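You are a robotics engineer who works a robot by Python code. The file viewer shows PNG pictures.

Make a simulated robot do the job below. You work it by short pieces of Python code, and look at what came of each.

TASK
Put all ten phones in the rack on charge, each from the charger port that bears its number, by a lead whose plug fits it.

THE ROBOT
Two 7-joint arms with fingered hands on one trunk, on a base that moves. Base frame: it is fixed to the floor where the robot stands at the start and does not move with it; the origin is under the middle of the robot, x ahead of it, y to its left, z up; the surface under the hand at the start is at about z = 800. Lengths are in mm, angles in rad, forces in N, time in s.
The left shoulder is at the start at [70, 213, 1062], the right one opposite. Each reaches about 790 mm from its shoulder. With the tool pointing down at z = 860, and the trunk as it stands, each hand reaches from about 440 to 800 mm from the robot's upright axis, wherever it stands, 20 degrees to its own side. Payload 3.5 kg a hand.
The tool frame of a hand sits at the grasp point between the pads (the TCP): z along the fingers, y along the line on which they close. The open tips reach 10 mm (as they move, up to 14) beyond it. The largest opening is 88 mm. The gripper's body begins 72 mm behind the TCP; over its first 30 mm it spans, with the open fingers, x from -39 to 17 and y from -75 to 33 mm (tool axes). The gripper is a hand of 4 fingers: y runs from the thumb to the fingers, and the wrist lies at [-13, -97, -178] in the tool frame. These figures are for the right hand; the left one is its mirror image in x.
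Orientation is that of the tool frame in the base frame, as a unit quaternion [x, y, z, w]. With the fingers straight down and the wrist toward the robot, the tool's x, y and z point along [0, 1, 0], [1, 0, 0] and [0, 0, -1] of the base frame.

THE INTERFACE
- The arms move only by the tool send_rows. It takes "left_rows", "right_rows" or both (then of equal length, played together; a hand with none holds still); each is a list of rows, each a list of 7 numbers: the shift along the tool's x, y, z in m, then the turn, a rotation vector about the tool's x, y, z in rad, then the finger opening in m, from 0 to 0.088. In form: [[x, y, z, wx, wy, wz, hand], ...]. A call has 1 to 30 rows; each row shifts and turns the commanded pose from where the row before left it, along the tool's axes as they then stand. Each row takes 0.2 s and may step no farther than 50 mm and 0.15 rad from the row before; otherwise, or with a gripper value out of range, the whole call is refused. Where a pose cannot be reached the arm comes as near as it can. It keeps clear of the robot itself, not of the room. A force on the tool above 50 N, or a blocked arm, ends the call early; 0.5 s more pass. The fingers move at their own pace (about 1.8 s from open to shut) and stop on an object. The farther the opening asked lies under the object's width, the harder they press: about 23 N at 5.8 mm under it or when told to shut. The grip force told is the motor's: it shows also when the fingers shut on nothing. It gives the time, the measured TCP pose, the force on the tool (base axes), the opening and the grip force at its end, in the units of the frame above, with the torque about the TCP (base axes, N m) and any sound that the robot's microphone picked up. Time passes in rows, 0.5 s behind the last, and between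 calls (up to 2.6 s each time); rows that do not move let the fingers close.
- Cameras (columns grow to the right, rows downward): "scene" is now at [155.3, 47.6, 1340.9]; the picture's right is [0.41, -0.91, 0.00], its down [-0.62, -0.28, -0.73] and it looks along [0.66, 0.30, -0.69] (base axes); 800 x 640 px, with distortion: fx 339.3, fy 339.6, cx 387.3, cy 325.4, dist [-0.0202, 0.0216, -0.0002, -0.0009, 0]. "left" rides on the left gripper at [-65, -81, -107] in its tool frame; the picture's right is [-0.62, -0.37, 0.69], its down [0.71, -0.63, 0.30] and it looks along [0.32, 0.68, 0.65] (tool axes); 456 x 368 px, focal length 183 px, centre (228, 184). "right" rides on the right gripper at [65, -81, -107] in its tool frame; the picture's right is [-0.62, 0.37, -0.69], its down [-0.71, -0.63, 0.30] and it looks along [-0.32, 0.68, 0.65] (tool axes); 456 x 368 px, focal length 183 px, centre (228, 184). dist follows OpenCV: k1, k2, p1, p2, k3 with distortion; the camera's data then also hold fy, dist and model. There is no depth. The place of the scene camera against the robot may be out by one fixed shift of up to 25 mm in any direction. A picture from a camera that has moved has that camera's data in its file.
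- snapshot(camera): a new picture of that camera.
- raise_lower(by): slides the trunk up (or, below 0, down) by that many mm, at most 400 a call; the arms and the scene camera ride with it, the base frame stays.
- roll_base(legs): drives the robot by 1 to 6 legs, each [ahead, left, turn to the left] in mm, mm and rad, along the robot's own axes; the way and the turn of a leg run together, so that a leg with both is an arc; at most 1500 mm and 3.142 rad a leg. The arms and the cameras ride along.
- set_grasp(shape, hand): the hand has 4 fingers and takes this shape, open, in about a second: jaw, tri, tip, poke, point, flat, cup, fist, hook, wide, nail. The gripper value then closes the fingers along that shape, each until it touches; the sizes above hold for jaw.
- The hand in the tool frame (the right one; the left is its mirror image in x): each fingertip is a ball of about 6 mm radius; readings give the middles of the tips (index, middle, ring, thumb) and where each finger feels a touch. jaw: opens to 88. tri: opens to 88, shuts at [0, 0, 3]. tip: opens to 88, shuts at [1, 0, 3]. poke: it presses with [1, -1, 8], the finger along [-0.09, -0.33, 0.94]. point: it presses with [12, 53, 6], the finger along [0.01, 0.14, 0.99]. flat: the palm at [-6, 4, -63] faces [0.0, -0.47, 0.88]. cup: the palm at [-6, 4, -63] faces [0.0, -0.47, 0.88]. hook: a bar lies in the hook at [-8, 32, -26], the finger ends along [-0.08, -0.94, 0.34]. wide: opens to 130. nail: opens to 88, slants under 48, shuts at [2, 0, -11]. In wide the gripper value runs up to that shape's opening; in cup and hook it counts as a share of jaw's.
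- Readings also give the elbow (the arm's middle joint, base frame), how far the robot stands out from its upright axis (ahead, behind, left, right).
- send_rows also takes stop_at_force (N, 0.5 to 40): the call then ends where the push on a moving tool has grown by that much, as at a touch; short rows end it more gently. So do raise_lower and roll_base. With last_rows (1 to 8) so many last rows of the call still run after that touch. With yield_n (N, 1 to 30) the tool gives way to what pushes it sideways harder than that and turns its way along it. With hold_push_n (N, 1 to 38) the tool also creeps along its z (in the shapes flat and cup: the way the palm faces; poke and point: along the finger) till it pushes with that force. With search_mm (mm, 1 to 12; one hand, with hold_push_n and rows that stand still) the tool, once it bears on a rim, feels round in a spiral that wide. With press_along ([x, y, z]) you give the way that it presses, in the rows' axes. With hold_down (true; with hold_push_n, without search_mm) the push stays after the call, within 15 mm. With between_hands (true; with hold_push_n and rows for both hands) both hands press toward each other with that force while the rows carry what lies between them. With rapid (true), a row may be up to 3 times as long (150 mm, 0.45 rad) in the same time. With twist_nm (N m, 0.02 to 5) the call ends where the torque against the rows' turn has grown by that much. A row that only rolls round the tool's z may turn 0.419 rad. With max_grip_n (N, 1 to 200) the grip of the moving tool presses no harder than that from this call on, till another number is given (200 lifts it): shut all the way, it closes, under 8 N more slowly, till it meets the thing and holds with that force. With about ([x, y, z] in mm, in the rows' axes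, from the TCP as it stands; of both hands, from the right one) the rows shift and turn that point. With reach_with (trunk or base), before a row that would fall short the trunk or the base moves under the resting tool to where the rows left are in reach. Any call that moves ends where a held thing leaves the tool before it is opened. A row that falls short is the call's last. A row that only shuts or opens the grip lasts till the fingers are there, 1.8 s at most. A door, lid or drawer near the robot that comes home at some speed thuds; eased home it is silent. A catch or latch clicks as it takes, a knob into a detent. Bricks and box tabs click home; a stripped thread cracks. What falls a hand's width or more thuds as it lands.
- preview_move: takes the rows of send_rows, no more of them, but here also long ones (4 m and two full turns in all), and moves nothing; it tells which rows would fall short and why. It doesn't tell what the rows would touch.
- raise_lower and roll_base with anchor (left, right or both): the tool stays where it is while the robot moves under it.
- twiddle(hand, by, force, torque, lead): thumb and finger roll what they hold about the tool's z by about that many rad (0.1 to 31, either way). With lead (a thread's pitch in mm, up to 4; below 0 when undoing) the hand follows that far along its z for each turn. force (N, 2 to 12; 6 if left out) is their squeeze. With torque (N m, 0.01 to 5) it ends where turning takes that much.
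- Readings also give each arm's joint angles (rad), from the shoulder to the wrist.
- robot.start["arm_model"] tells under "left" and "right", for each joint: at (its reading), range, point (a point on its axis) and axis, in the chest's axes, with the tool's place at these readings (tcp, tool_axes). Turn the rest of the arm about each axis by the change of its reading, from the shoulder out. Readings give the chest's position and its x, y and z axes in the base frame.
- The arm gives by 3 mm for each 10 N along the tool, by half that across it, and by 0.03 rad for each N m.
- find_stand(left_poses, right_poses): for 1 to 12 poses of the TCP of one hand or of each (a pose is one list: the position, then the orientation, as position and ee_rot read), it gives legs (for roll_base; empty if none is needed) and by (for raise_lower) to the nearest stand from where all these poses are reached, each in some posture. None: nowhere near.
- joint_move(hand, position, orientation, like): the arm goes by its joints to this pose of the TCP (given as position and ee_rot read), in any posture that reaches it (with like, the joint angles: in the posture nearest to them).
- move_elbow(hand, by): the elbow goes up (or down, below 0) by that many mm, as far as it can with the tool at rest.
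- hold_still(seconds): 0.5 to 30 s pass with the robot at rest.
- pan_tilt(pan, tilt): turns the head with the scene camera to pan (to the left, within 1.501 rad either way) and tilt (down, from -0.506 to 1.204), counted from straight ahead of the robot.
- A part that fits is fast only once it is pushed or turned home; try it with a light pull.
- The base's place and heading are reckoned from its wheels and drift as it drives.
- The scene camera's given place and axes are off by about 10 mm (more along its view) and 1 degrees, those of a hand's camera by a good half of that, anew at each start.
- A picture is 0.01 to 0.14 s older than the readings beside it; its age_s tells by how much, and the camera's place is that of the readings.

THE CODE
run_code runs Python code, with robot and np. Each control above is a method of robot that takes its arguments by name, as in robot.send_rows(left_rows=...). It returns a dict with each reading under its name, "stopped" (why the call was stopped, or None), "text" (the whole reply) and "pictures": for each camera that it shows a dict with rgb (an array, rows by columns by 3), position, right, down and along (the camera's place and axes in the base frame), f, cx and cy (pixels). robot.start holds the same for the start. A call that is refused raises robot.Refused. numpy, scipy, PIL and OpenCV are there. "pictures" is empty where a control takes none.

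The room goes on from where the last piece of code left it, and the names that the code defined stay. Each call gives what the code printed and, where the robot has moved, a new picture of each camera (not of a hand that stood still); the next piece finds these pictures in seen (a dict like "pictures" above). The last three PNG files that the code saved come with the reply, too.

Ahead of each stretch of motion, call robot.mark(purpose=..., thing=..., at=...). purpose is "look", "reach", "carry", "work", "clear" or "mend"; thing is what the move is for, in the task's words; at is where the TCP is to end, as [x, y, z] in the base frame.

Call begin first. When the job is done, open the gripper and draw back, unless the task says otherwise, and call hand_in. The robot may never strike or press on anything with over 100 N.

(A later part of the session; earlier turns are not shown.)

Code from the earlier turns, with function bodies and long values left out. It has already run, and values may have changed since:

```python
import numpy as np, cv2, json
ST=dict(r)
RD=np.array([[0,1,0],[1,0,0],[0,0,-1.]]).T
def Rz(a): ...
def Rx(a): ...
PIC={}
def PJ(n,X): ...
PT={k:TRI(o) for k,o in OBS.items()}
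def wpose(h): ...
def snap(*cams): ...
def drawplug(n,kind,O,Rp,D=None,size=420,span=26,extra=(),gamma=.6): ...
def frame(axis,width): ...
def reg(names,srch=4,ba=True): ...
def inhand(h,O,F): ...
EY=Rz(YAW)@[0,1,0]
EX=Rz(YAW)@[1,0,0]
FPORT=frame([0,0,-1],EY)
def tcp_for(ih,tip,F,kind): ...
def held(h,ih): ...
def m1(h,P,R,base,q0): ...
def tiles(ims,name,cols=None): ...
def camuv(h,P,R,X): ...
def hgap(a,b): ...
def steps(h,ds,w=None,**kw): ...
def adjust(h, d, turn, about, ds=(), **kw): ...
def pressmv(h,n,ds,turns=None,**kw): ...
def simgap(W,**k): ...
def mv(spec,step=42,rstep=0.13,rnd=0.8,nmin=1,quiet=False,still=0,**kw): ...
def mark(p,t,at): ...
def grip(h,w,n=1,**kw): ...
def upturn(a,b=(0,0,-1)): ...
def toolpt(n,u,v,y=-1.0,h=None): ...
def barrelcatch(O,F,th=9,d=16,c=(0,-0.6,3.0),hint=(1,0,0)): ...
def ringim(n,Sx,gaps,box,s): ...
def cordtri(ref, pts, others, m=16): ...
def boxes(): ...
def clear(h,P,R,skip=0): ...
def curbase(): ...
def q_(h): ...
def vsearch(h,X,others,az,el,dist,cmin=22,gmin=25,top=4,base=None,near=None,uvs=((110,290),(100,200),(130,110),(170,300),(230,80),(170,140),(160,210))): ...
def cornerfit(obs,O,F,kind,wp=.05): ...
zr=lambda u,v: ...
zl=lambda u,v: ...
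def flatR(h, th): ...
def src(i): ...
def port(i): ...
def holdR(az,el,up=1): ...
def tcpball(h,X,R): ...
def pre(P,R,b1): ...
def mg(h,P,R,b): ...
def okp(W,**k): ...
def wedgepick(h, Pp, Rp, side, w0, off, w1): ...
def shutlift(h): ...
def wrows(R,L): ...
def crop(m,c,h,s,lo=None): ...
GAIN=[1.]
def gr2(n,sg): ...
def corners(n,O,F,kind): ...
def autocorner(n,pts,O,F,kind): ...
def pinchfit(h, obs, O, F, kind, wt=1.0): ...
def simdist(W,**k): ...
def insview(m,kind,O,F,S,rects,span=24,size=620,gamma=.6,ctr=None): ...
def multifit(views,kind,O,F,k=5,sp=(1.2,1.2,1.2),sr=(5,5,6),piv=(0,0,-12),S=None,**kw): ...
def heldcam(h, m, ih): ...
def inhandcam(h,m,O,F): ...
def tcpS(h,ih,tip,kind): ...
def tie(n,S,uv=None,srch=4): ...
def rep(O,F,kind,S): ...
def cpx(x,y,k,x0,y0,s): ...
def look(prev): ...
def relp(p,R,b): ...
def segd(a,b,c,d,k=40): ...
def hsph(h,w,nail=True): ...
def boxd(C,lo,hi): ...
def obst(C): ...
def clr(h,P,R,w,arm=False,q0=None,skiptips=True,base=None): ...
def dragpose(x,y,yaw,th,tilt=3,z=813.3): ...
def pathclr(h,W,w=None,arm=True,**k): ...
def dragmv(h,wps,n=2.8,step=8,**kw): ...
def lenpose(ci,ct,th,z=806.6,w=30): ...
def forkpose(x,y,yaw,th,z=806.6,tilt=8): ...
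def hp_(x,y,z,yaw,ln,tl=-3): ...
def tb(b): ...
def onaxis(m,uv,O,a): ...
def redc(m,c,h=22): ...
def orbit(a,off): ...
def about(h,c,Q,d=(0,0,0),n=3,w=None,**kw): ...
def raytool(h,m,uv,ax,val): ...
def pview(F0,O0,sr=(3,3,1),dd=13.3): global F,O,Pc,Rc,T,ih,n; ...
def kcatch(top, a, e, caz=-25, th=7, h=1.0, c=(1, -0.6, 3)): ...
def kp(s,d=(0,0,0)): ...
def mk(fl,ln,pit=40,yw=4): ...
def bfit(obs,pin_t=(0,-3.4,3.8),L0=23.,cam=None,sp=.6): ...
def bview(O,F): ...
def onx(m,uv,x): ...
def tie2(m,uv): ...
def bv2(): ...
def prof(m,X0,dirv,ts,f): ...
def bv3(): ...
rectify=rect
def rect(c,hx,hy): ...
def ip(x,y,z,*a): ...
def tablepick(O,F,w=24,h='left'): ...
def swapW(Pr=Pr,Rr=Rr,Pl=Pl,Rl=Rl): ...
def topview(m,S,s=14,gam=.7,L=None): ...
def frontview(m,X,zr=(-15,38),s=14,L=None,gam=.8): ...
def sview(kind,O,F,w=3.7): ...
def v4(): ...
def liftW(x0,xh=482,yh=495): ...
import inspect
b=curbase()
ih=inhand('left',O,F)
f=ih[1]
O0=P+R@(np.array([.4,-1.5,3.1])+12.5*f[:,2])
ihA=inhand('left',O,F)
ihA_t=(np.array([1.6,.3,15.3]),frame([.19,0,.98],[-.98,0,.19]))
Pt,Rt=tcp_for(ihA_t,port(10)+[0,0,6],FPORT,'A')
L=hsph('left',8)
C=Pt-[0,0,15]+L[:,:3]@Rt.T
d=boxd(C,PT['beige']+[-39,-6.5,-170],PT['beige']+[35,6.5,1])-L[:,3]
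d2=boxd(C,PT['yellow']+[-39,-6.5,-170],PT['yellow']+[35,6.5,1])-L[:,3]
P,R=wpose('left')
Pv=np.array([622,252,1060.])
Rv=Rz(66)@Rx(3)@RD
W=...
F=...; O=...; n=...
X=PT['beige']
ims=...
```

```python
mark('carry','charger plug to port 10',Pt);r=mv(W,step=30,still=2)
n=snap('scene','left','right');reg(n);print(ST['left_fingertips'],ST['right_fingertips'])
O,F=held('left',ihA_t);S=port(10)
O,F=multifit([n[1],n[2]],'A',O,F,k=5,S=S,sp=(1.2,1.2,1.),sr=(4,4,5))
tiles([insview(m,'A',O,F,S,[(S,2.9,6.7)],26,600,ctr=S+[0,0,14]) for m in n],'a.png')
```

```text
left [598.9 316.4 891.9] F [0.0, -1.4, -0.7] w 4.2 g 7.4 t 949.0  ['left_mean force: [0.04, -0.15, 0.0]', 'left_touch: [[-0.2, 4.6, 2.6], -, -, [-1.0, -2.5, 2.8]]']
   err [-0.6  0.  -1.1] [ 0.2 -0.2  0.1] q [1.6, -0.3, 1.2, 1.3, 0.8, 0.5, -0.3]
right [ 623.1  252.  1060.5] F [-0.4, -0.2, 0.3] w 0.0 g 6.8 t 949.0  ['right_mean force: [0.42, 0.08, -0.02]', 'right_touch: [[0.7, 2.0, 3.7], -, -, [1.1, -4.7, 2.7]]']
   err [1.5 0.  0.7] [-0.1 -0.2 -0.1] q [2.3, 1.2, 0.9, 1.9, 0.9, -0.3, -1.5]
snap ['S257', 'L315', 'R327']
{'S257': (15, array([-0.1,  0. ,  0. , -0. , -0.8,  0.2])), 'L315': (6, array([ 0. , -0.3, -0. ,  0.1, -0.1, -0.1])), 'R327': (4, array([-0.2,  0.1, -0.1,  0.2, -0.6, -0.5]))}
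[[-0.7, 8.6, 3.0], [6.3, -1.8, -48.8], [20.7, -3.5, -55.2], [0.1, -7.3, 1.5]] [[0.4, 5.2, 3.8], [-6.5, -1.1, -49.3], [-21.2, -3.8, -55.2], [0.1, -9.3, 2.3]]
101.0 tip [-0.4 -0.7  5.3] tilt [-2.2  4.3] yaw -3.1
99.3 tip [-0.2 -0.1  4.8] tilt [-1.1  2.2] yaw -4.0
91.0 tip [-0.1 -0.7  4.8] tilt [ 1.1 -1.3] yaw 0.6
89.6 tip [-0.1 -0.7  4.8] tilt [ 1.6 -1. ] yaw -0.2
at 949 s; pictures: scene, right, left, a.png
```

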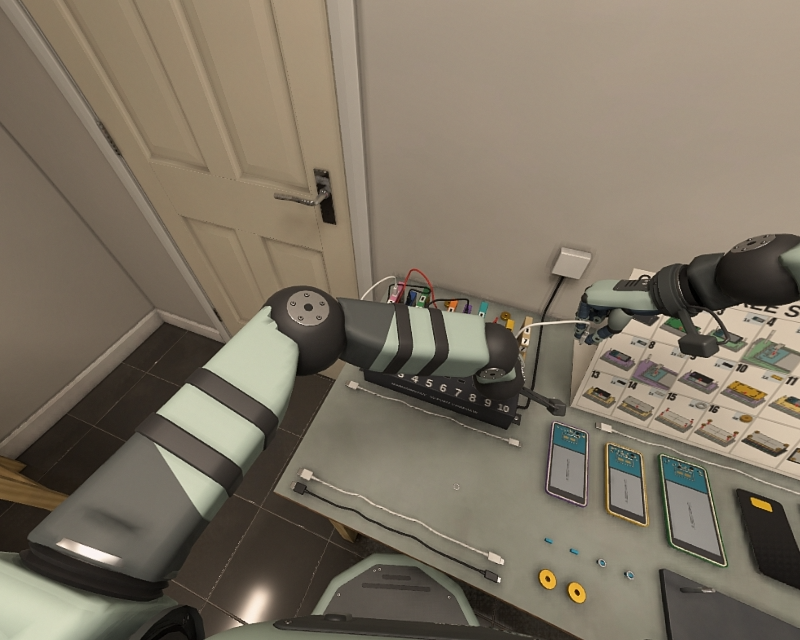

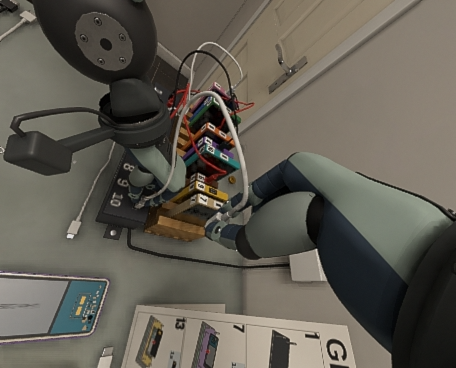

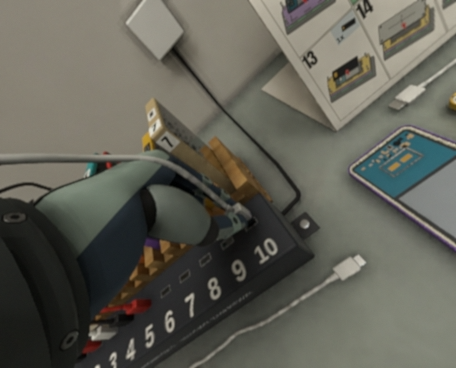

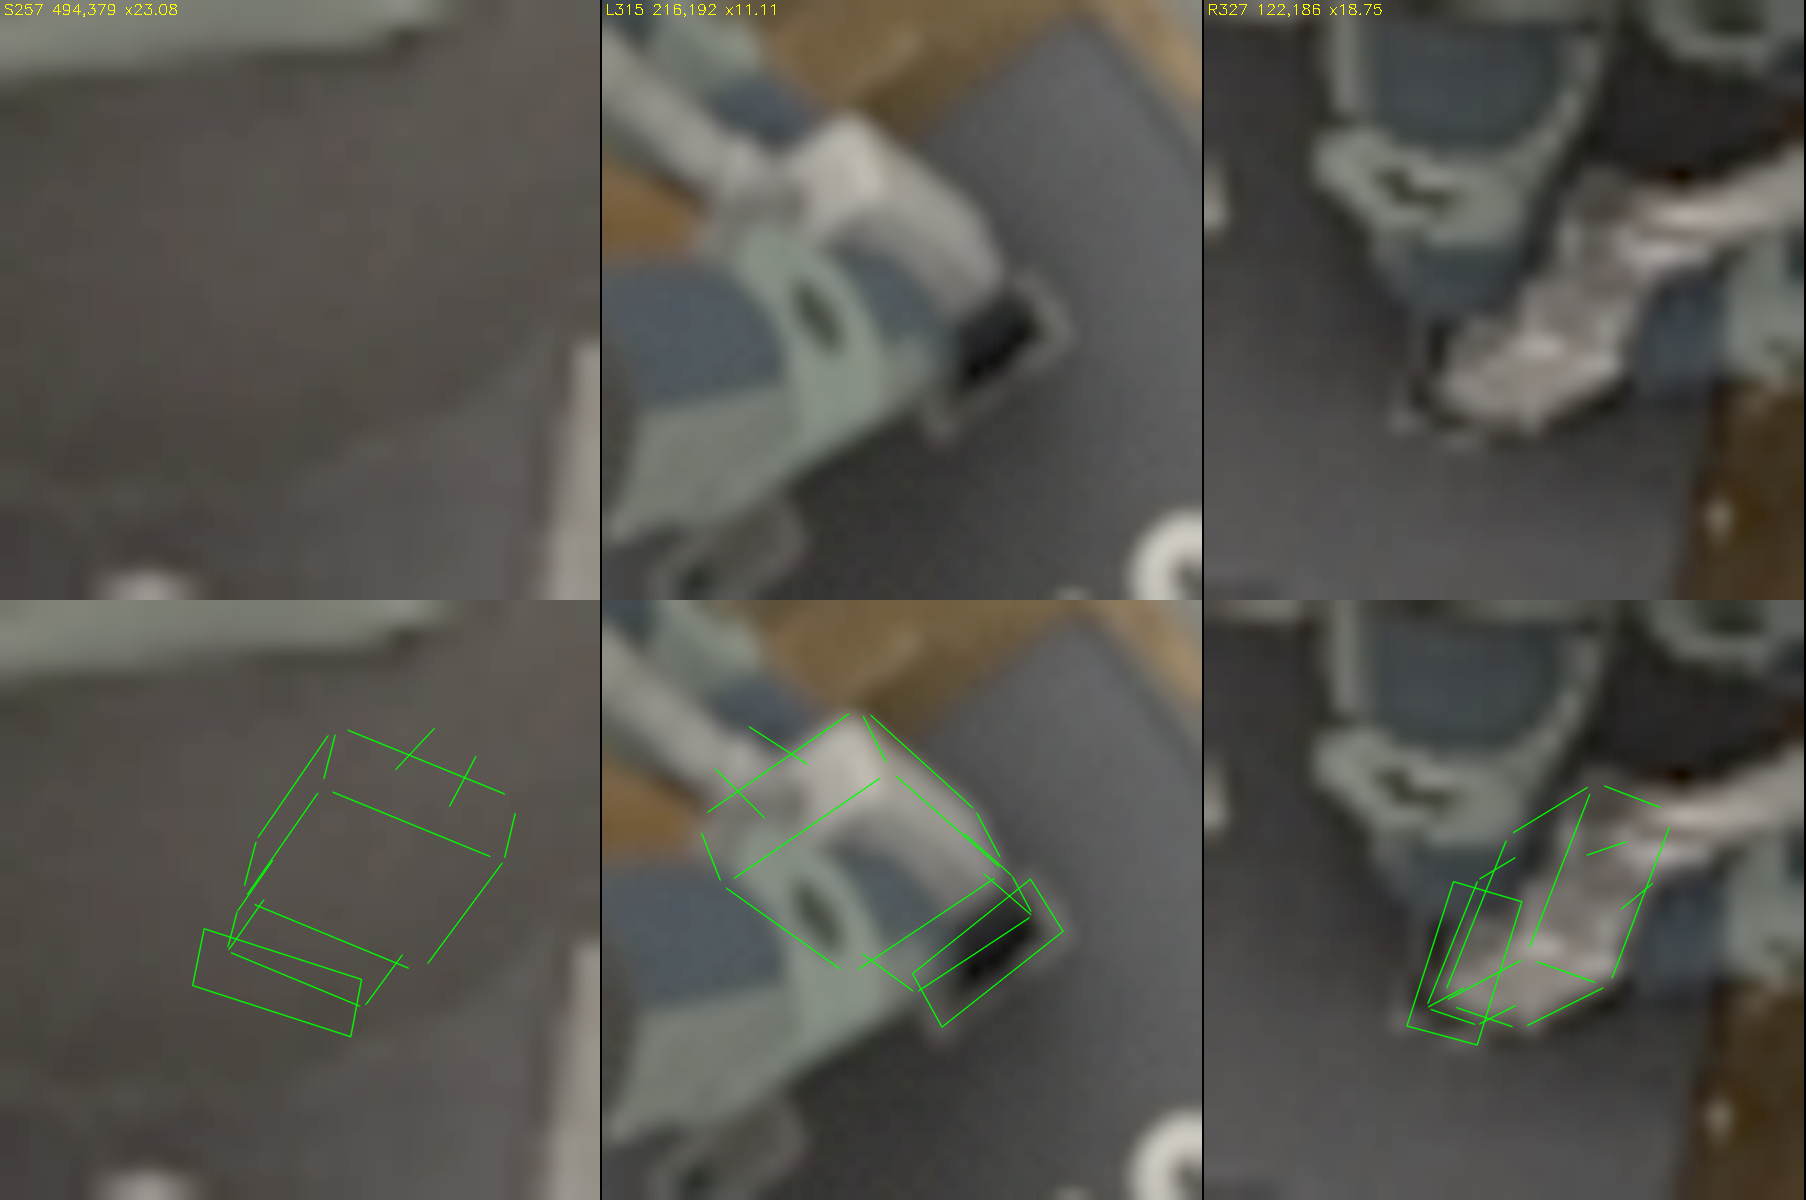

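```python
ihc=inhandcam('left',n[1],O,F)
mark('work','charger plug into port 10',wpose('left')[0]+[0,0,-14])
r=steps('left',[[-.1,.3,-1.8]]+[[0,0,-1.5]]*8,stop_at_force=3)
n=snap('scene','left','right');reg(n);O,F=heldcam('left',n[1],ihc);rep(O,F,'A',S);print(ST['left_fingertips'])
tiles([insview(m,'A',O,F,S,[(S,2.9,6.7)],22,500,ctr=S+[0,0,12]) for m in n[1:]],'a.png')
```

```text
left [599.4 315.8 886. ] F [-0.5, -0.4, -0.1] w 4.0 g 8.5 t 950.7 stopped in row 6 (left hand): the force on the tool changed by as much ['left_touch: [[-0.9, 4.5, 3.0], -, -, [-1.1, -3.1, 2.8]]']
   moved [ 0.77 -0.2  -5.57]
snap ['S258', 'L316', 'R328']
{'S258': (13, array([-0.1,  0. ,  0. ,  0.1, -0.7, -0. ])), 'L316': (6, array([-0.3,  0.3, -0.1, -0.4, -0.3, -0.3])), 'R328': (3, array([-0.1,  0.3, -0.1, -0. , -0.3, -0.5]))}
tip [-0.59 -0.38 -0.17] tilt [-2.2  4.4] yaw -3.1
[[-0.7, 8.6, 3.0], [6.3, -1.8, -48.8], [20.7, -3.5, -55.2], [0.1, -7.3, 1.5]]
at 951 s; pictures: scene, left, a.png
```

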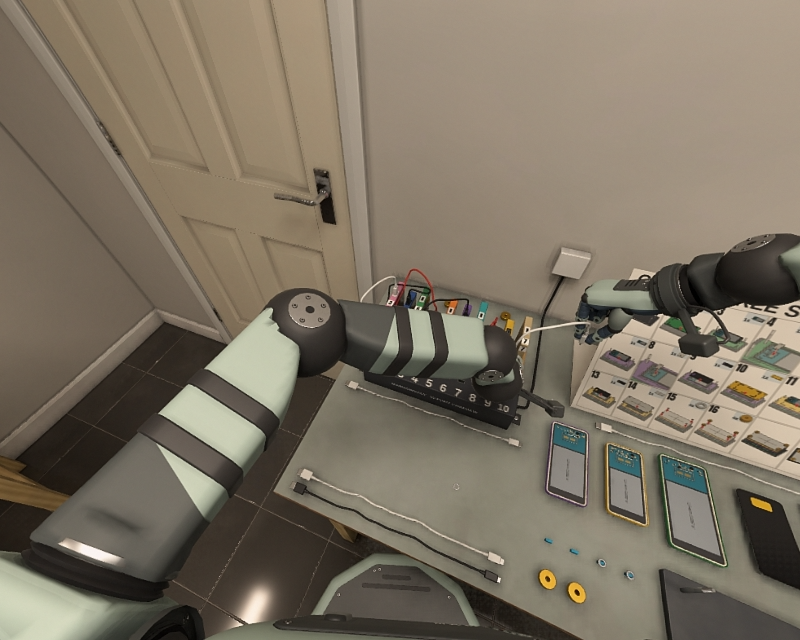

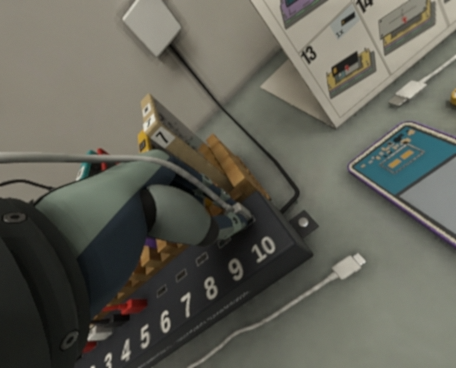

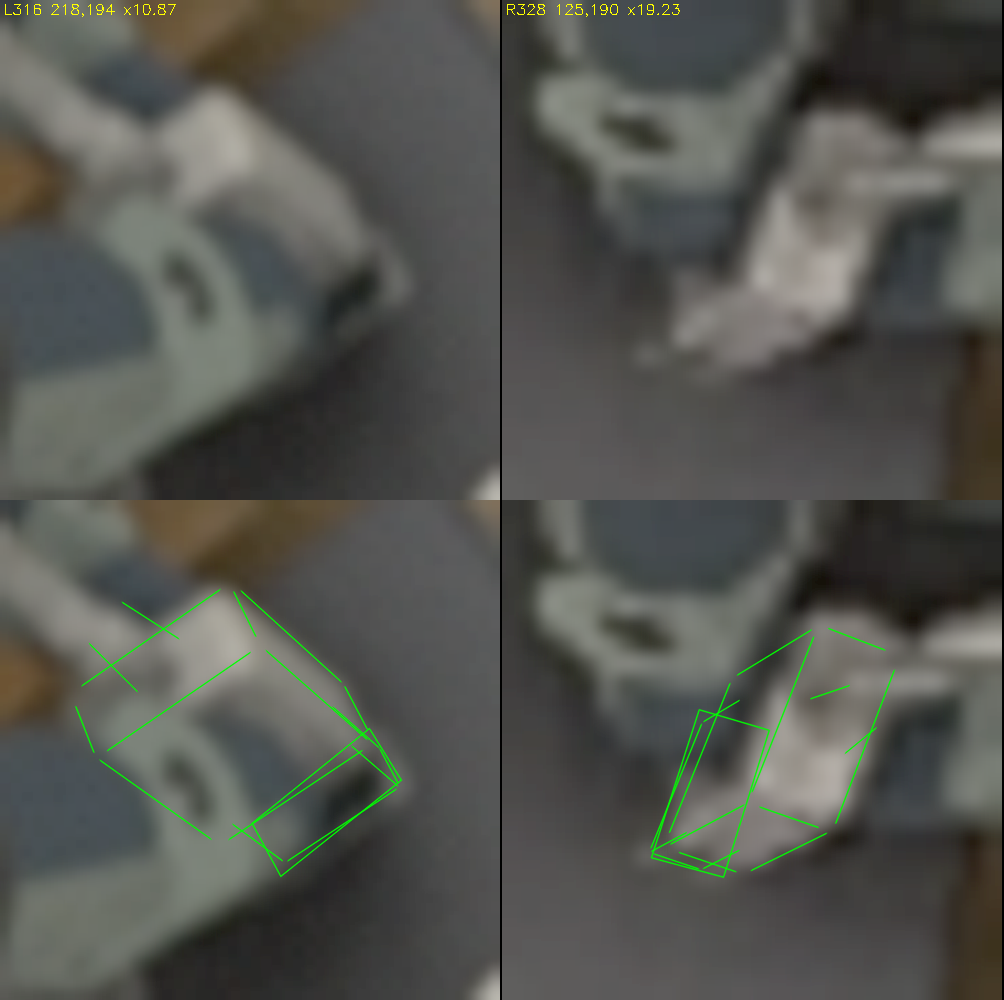

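```python
last=None;lst=[]
for k in PIC:
    if k[0]!='L' or 'hands' not in PIC[k]: continue
    P,R=PIC[k]['hands']['left'];st=PIC[k]['st']
    for i in(3,4,5,10):
        d=P-port(i)
        if np.hypot(d[0],d[1])<9 and d[2]<40 and st['t']!=last:
            last=st['t'];T=np.array(st['left_fingertips'])[[0,3]]@R.T+P-port(i);print(k,i,st['t'],T.mean(0).round(1),'F',st['left_contact_force'],'g',st['left_grip_force'],st.get('heard'));lst.append((k,i))
```

```text
L180 3 547.9 [-2.2  0.6 27. ] F [0.2, -0.2, 0.2] g 8.2 snap
L181 3 548.4 [-1.1  0.  24.8] F [0.3, 0.0, 1.0] g 8.0 snap
L182 3 549.9 [ 0.2 -1.4 20.7] F [-0.7, -1.1, 0.4] g 7.9 snap
L183 3 551.5 [ 0.4 -1.5 20.1] F [2.0, -1.3, 5.2] g 8.0 snap
L184 3 567.9 [ 1.1 -2.1 16.9] F [-0.5, 0.2, 6.6] g 14.8 snap
L185 3 569.5 [ 0.3 -2.8 15. ] F [-2.5, -1.9, 16.5] g 18.0 snap
L186 3 571.1 [ 0.1 -1.4 11.1] F [1.7, -2.6, 15.2] g 17.8 snap
L221 5 703.8 [ 0.9 -1.1 27.5] F [0.2, 0.0, -0.8] g 8.4 snap
L222 5 705.8 [-1.  -1.6 22.3] F [-0.2, 0.2, 1.2] g 8.5 snap
L223 5 706.7 [-1.  -1.1 22.6] F [0.0, -1.1, -0.3] g 8.1 snap
L224 5 707.6 [-0.7 -1.1 23.7] F [0.2, -0.7, 0.0] g 8.1 snap
L225 5 709.3 [-1.3 -0.7 21.7] F [0.3, 0.0, 0.8] g 8.3 snap
L226 5 711.3 [-0.3 -1.7 12. ] F [-1.1, -0.7, 15.2] g 17.6 snap
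L227 5 712.6 [-0.7 -1.7 13.2] F [-1.3, 1.2, -2.6] g 18.1 snap
L295 4 877.9 [-0.9 -0.7 28.1] F [0.0, 0.0, 1.2] g 8.2 snap
L296 4 880.1 [-1.  -0.8 19.7] F [0.4, 1.2, 1.2] g 7.8 snap
L297 4 882.1 [-0.3  0.3 12.2] F [-0.6, -0.1, 16.4] g 17.7 snap
L298 4 883.7 [-1.1  1.1  8.1] F [1.1, 0.6, 20.6] g 20.8 snap
L315 10 949.0 [-0.3  0.3 27.4] F [0.0, -1.4, -0.7] g 7.4 snap
L316 10 950.7 [-0.1 -0.2 21.9] F [-0.5, -0.4, -0.1] g 8.5 snap
at 951 s; pictures: none, as the robot has not moved
```

```python
ims=[]
for k,i in lst:
    if k in('L182','L183','L184','L222','L225','L296','L316'):
        ims.append(rectify(k,port(i),-EY,EX,(-16,16),(-12,16),s=14,gam=.6,lines=[((-6.7,-2.9),(6.7,-2.9)),((6.7,-2.9),(6.7,2.9)),((-6.7,2.9),(6.7,2.9)),((-6.7,-2.9),(-6.7,2.9))]))
tiles(ims[:4],'a.png');tiles(ims[4:]+[rectify('L315',port(10),-EY,EX,(-16,16),(-12,16),s=14,gam=.6,lines=[((-6.7,-2.9),(6.7,-2.9)),((6.7,-2.9),(6.7,2.9)),((-6.7,2.9),(6.7,2.9)),((-6.7,-2.9),(-6.7,2.9))])],'b.png')
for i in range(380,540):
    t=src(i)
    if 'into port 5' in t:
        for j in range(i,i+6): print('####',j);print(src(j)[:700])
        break
```

```text
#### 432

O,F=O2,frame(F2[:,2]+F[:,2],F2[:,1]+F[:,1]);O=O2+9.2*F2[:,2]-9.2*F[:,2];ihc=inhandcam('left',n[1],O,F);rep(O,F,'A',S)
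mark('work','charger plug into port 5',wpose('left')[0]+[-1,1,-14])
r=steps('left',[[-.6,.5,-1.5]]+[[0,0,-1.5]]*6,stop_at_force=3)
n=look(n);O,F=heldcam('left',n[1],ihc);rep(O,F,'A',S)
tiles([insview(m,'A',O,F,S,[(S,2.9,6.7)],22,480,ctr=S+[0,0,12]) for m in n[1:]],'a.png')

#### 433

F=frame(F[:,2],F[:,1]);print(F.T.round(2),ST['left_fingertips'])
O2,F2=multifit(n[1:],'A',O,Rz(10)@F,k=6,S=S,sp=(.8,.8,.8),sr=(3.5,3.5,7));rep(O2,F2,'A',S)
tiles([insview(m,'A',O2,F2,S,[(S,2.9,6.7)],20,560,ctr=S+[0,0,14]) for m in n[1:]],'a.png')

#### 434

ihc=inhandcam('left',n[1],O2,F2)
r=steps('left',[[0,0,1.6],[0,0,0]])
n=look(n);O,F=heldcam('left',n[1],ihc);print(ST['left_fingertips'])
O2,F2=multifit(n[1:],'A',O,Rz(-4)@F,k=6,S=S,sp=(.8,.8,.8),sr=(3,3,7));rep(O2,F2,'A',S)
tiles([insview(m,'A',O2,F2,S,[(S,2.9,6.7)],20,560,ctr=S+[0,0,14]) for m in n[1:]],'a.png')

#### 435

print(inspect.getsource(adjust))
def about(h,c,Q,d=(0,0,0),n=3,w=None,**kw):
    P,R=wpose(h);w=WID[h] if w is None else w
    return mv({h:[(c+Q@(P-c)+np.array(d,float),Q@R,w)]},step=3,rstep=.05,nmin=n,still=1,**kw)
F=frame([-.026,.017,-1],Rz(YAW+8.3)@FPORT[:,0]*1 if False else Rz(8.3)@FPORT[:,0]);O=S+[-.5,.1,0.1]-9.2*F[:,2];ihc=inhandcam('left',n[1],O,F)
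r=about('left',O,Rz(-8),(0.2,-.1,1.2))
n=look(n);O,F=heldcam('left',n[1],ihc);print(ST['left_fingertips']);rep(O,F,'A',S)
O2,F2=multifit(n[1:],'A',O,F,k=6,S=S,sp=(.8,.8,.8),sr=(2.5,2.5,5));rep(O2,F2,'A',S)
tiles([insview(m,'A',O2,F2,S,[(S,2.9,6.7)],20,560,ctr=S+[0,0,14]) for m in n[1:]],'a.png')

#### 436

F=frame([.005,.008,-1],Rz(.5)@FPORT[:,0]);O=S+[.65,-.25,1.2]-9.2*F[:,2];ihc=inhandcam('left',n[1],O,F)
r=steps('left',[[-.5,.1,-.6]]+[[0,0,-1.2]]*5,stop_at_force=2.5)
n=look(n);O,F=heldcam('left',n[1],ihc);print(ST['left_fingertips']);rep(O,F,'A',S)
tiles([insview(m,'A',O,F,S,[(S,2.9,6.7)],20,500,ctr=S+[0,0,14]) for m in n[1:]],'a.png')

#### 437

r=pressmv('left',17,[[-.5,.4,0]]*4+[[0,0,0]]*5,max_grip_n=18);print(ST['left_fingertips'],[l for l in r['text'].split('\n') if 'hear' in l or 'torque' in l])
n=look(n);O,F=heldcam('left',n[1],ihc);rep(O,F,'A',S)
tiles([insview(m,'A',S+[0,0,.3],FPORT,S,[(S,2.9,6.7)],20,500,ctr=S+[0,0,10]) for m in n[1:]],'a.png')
at 951 s; pictures: a.png, b.png
```

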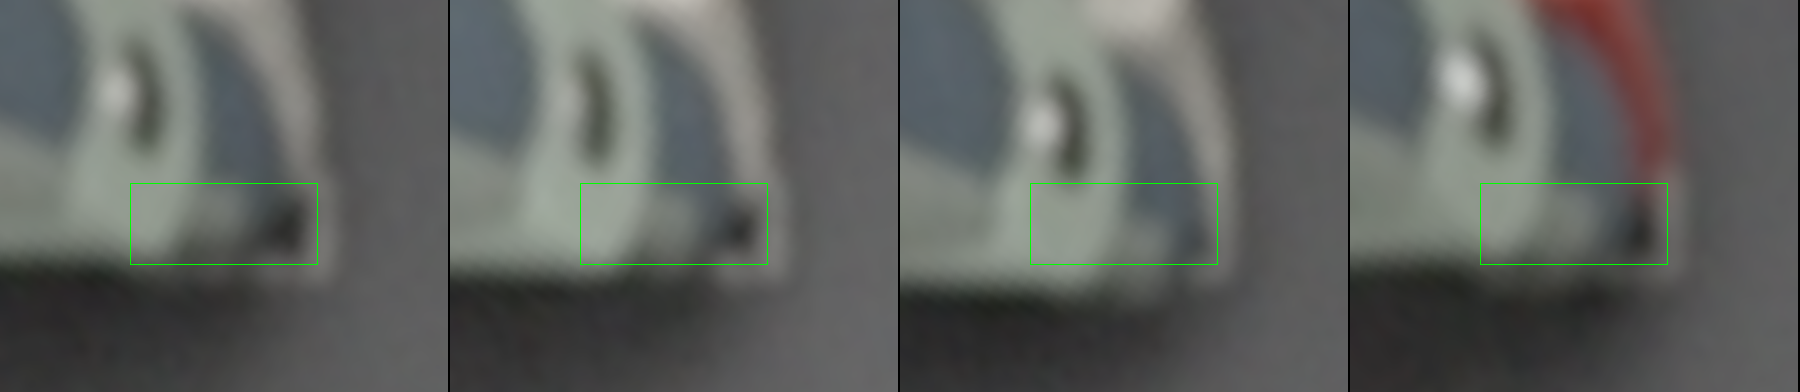

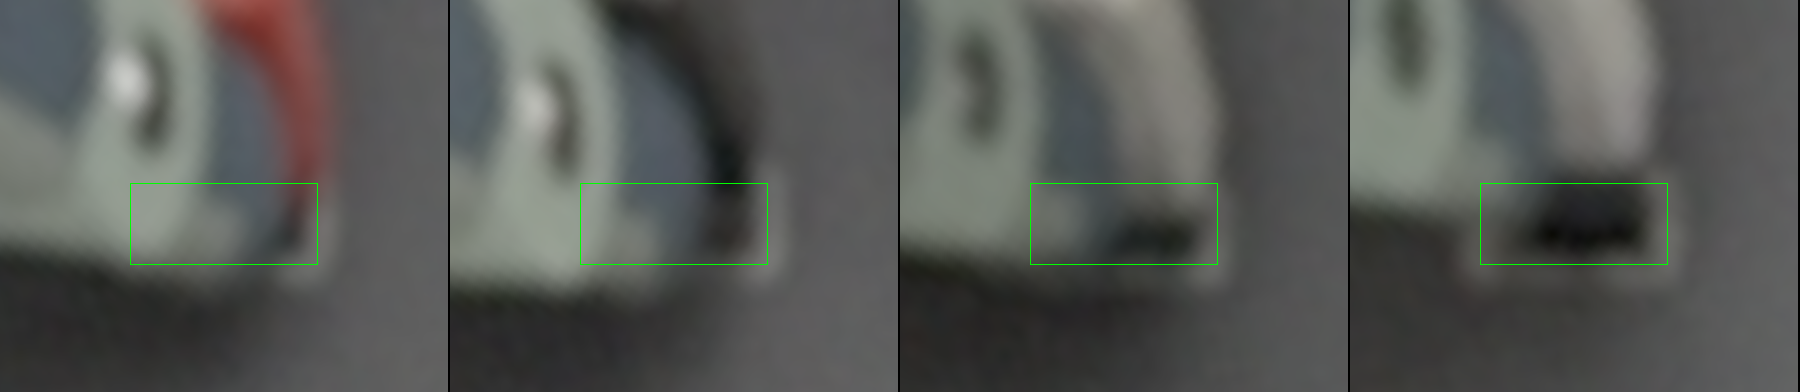

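```python
n2=snap('left','right');reg(n2);n3=snap('left','right');reg(n3)
def avgcrop(ms,c,half,z,gam=.8):
    im=np.mean([PIC[m]['p']['rgb'].astype(float) for m in ms],0);PIC['TMP']=dict(PIC[ms[0]]);PIC['TMP']['p']=dict(PIC[ms[0]]['p']);PIC['TMP']['p']['rgb']=im.astype(np.uint8)
    o=crop('TMP',c,half,z);del PIC['TMP'];return o
print(corners(n[1],O,F,'A'));print(corners(n[2],O,F,'A'))
tiles([avgcrop([n[1],n2[0],n3[0]],(240,214),20,22),avgcrop([n[2],n2[1],n3[1]],(139,203),13,34)],'a.png')
```

```text
snap ['L317', 'R329']
{'L317': (6, array([-0.3,  0.3, -0.1, -0.4, -0.3, -0.3])), 'R329': (3, array([-0.1,  0.3, -0.1, -0. , -0.3, -0.5]))}
snap ['L318', 'R330']
{'L318': (6, array([-0.3,  0.3, -0.1, -0.4, -0.3, -0.2])), 'R330': (3, array([-0.1,  0.3, -0.1, -0. , -0.3, -0.5]))}
{(1, 1, 1): [242.3, 207.2], (1, 1, 0): [252.9, 216.6], (1, -1, 1): [239.1, 200.8], (1, -1, 0): [249.6, 210.5], (-1, 1, 1): [226.5, 218.1], (-1, 1, 0): [238.2, 226.4], (-1, -1, 1): [223.8, 211.4], (-1, -1, 0): [235.5, 220.0]}
{(1, 1, 1): [137.5, 205.8], (1, 1, 0): [133.1, 208.2], (1, -1, 1): [142.3, 207.5], (1, -1, 0): [137.8, 209.7], (-1, 1, 1): [141.3, 196.2], (-1, 1, 0): [136.9, 198.9], (-1, -1, 1): [145.9, 197.9], (-1, -1, 0): [141.4, 200.5]}
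at 951 s; pictures: a.png
```

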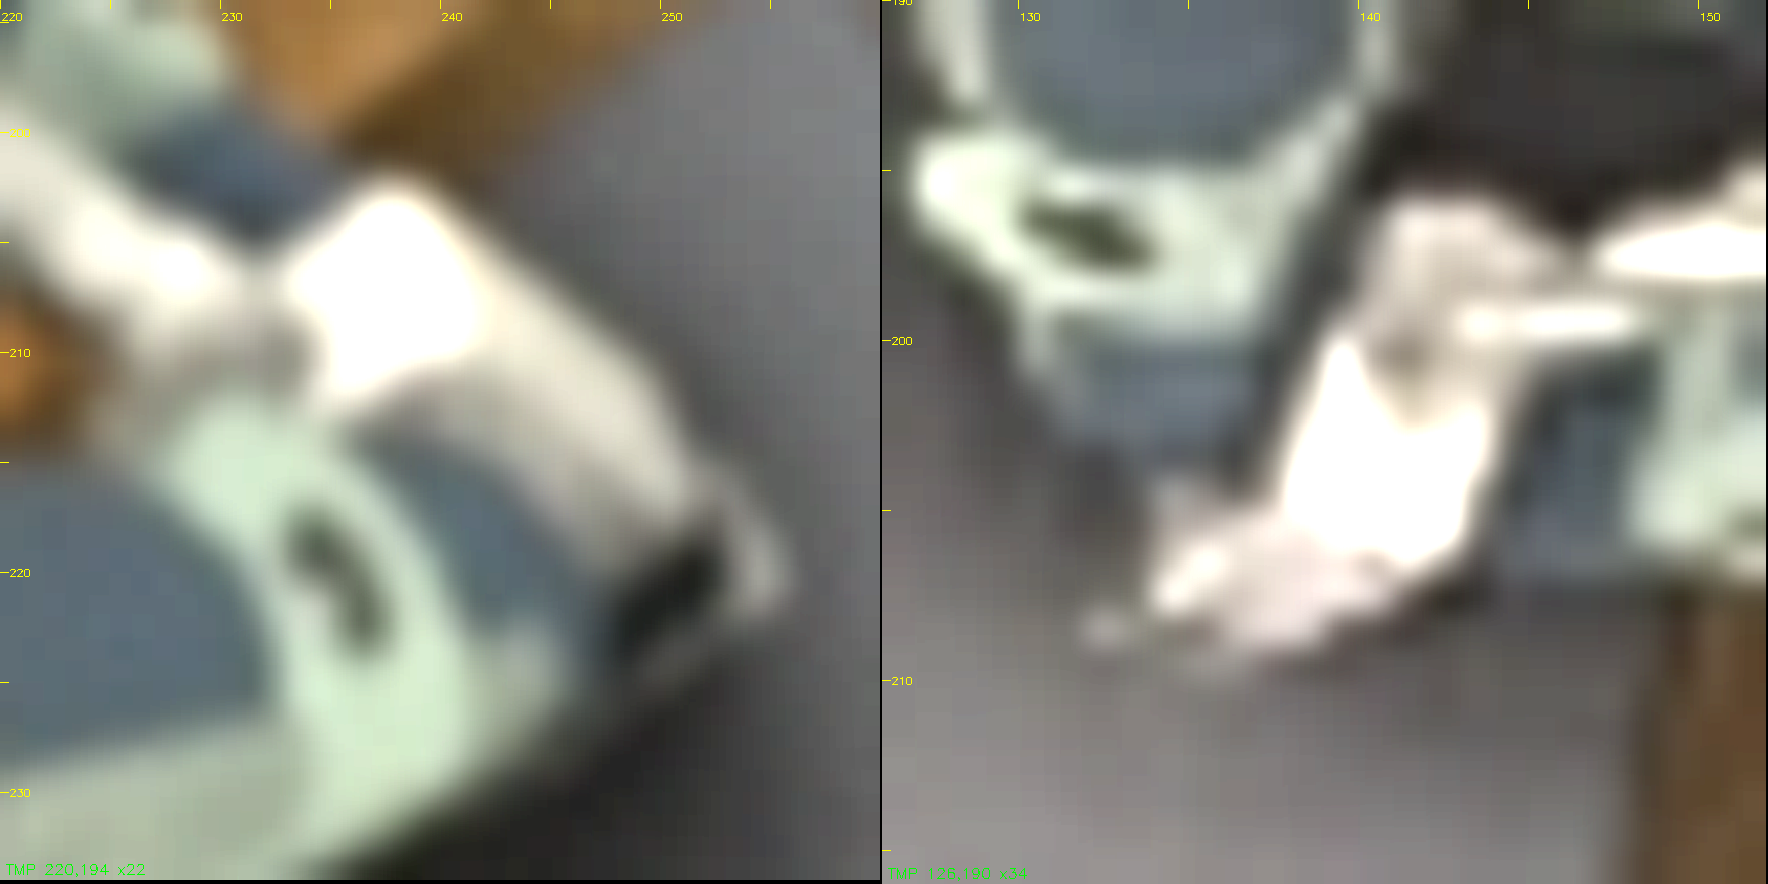

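```python
obs=[(n[1],(1,-1,1),(237.8,202.0)),(n[1],(1,1,1),(242,208.7)),(n[1],(1,-1,0),(249.2,211)),(n[1],(1,1,0),(251.5,217.2)),
(n[2],(-1,1,1),(141.1,196.1)),(n[2],(-1,-1,1),(145.4,197.4)),(n[2],(1,-1,1),(142.6,206.7)),(n[2],(1,1,1),(137.8,205.2)),(n[2],(1,1,0),(134,207.7)),(n[2],(1,-1,0),(138.6,209))]
O2,F2=cornerfit(obs,O,F,'A',wp=.05);rep(O2,F2,'A',S)
for m in n[1:]:
    print([PJ(m,S+a*EX+b_*EY).round(1) for a,b_ in((-2.9,-6.7),(2.9,-6.7),(-3.4,-7.3),(3.4,-7.3))])
O3,F3=multifit(n[1:]+n2+n3,'A',O2,F2,k=6,S=S,sp=(.8,.8,.8),sr=(3,3,5))
tiles([insview(m,'A',o,f,S,[(S,2.9,6.7)],20,440,ctr=S+[0,0,14]) for o,f in((O2,F2),(O3,F3)) for m in n[1:]],'a.png')
```

```text
rms 0.31
tip [ 0.58  0.62 -1.33] tilt [0.2 4.1] yaw -1.7
[array([254.9, 219.7]), array([251.9, 215. ]), array([255.7, 219.7]), array([252.2, 214.2])]
[array([132.7, 208.6]), array([136.5, 209.6]), array([132.3, 208.8]), array([136.7, 210. ])]
264.9 tip [ 2.  -0.2  0. ] tilt [3.2 5.4] yaw -0.7
262.4 tip [ 2.  -0.1 -0.3] tilt [2.9 5.6] yaw -0.4
251.6 tip [ 2.1  0.7 -0.5] tilt [2.7 6.9] yaw -0.3
251.5 tip [ 2.1  0.6 -0.5] tilt [2.6 6.8] yaw -1.1
at 951 s; pictures: a.png
```

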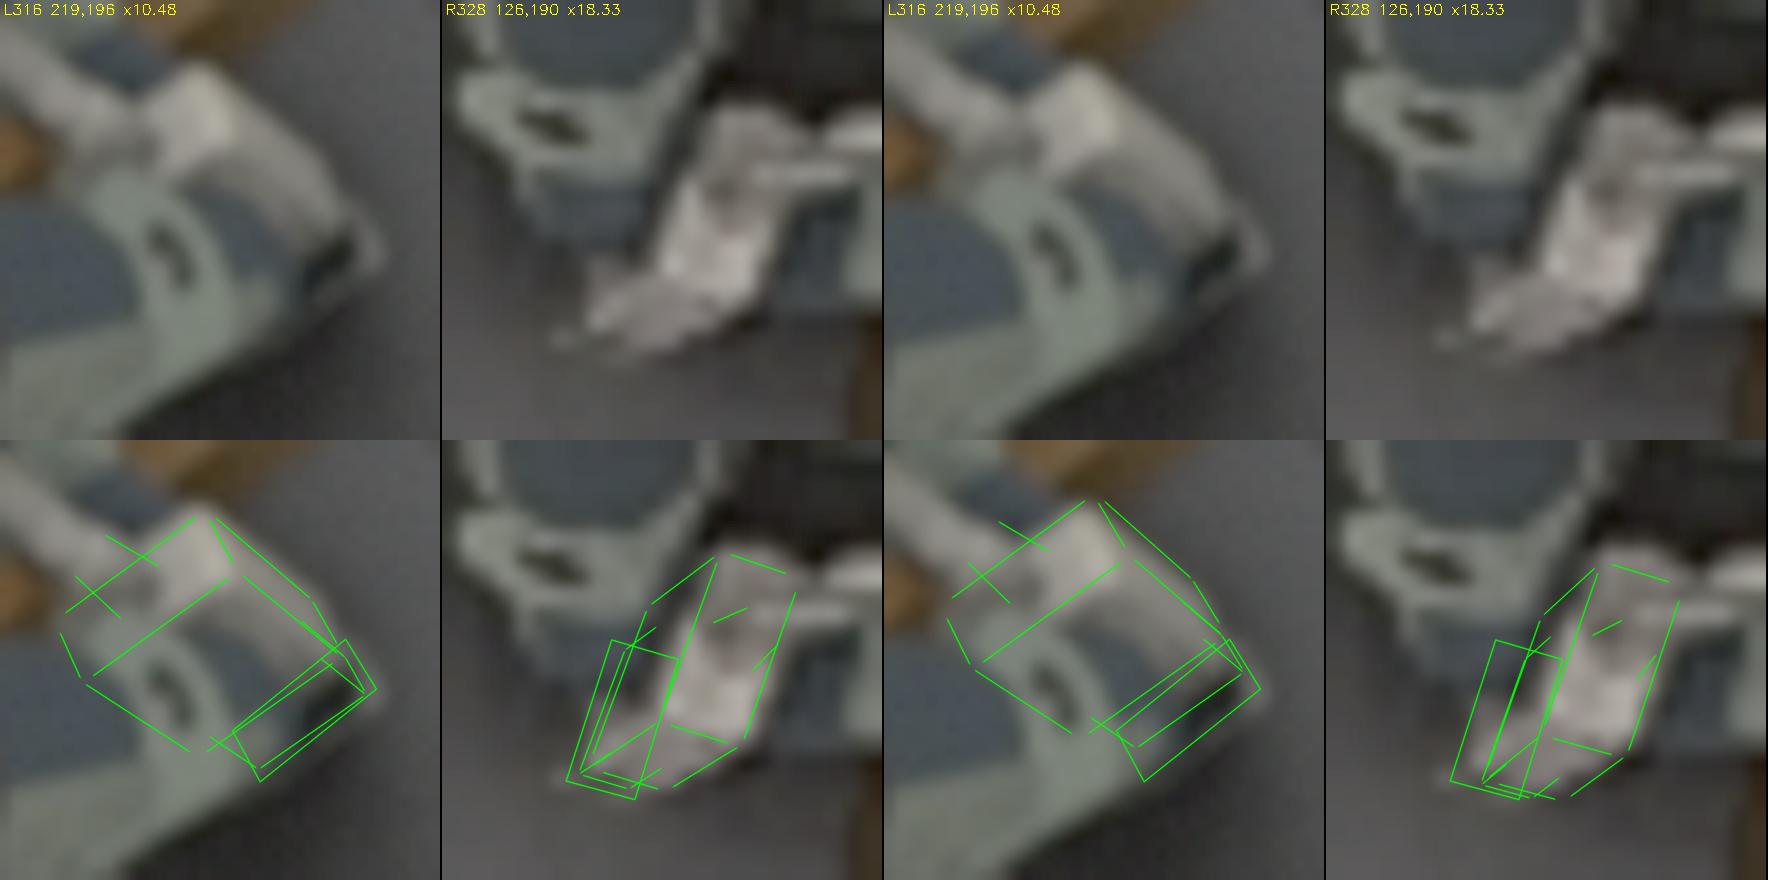

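```python
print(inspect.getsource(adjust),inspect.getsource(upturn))
Fm=frame([np.radians(.5),np.radians(4.1),-1],F2[:,0]);tip=S+[.9,.5,0];ihc=inhandcam('left',n[1],tip-9.2*Fm[:,2],Fm)
t_=upturn(Fm[:,2])*.9;print(t_)
r=adjust('left',np.array([-1.3,-.7,1.0]),t_,tip,[[0,0,-1.2]]*5,stop_at_force=3)
n=snap('scene','left','right');reg(n);O,F=heldcam('left',n[1],ihc);rep(O,F,'A',S);print(ST['left_fingertips'])
tiles([insview(m,'A',O,F,S,[(S,2.9,6.7)],22,500,ctr=S+[0,0,12]) for m in n[1:]],'a.png')
```

```text
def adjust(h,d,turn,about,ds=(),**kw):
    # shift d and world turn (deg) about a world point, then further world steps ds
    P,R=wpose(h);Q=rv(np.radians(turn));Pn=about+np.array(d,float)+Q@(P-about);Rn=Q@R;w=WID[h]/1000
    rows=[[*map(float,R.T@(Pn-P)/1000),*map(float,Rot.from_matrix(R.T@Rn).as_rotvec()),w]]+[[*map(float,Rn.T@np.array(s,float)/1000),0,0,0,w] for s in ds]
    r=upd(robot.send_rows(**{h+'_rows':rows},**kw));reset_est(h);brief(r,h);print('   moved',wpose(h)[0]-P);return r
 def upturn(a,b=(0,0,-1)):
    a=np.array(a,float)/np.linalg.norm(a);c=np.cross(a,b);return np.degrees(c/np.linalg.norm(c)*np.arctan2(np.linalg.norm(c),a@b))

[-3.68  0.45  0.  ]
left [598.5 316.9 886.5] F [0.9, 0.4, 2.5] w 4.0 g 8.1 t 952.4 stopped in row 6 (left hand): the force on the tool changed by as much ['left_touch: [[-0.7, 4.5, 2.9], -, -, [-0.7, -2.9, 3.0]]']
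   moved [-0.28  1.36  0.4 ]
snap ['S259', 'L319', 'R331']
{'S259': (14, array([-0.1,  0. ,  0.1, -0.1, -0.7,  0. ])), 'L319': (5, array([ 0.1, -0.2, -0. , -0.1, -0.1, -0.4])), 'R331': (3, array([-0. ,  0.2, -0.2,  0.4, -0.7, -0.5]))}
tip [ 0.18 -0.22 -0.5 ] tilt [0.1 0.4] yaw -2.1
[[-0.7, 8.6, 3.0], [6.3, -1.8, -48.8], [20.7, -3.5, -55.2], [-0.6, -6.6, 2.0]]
at 952 s; pictures: scene, left, a.png
```

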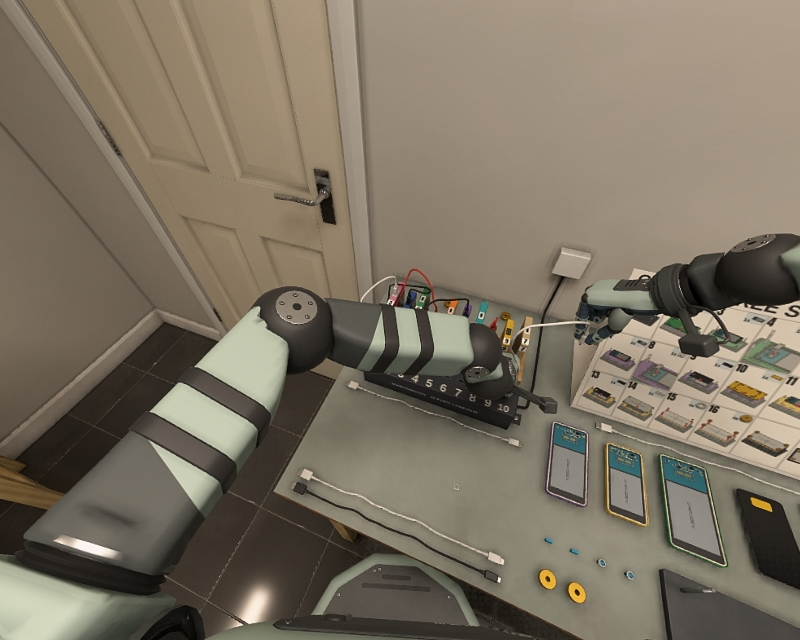

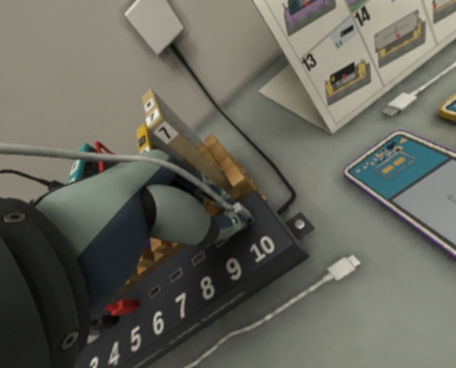

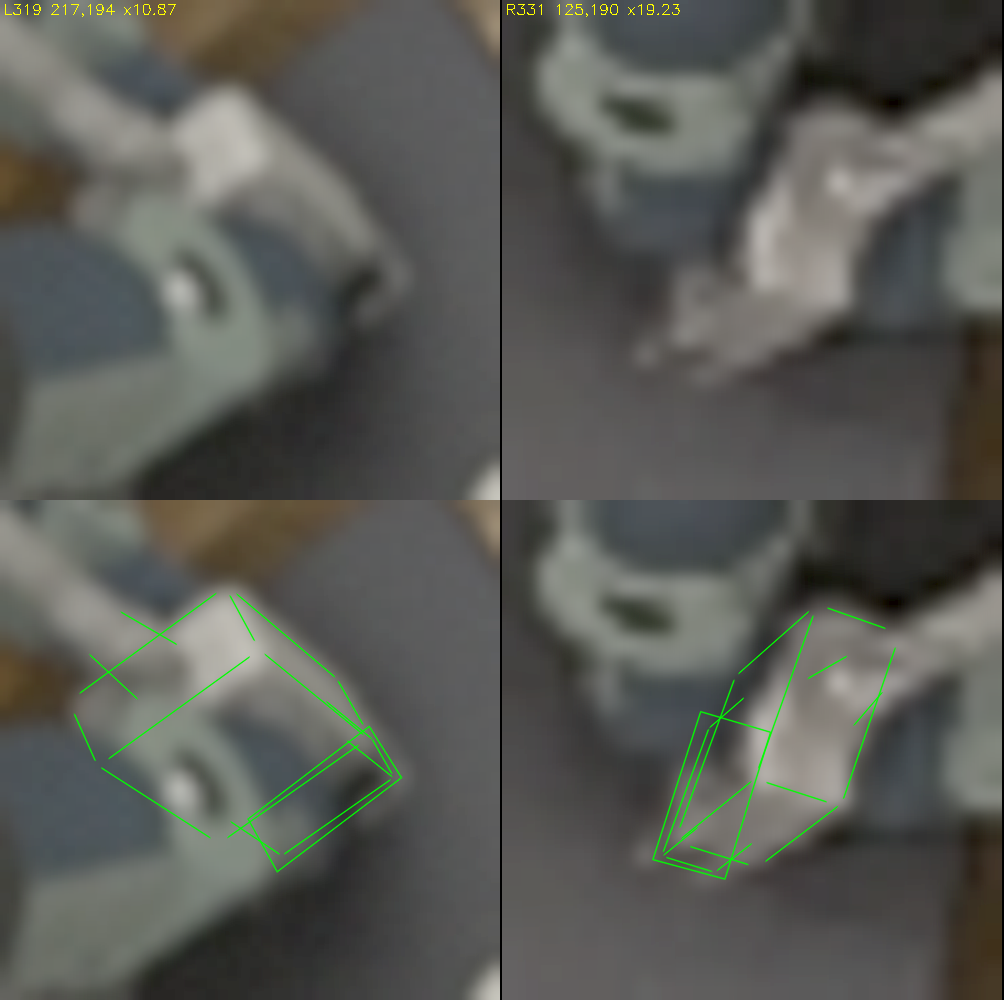

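```python
r=pressmv('left',8,[[-.5,-.1,0]]*3+[[0,0,0]]*3,max_grip_n=15);print(ST['left_fingertips'])
n=snap('scene','left','right');reg(n);O,F=heldcam('left',n[1],ihc);rep(O,F,'A',S)
tiles([insview(m,'A',O,F,S,[(S,2.9,6.7)],22,500,ctr=S+[0,0,12]) for m in n[1:]],'a.png')
```

```text
left [597.6 316.8 883.8] F [1.5, 0.1, 6.6] w 4.4 g 15.2 t 953.7  ['left_mean force: [1.28, 0.65, 5.8]', 'left_touch: [[-0.8, 5.0, 2.7], -, -, [-0.9, -3.4, 2.8]]']
   moved [-0.44 -0.22 -1.85]
[[-1.2, 8.1, 2.8], [6.3, -1.8, -48.8], [20.7, -3.5, -55.2], [-0.6, -6.6, 2.0]]
snap ['S260', 'L320', 'R332']
{'S260': (13, array([-0.1,  0. , -0. , -0. , -0.7,  0.1])), 'L320': (5, array([ 0.4,  0.2,  0.1, -0.1,  0.4, -0.1])), 'R332': (3, array([-0.1,  0.1, -0.3,  0.5, -0.8, -0.6]))}
tip [-0.57 -0.26 -3.31] tilt [0.3 0.3] yaw -2.0
at 954 s; pictures: scene, a.png
```

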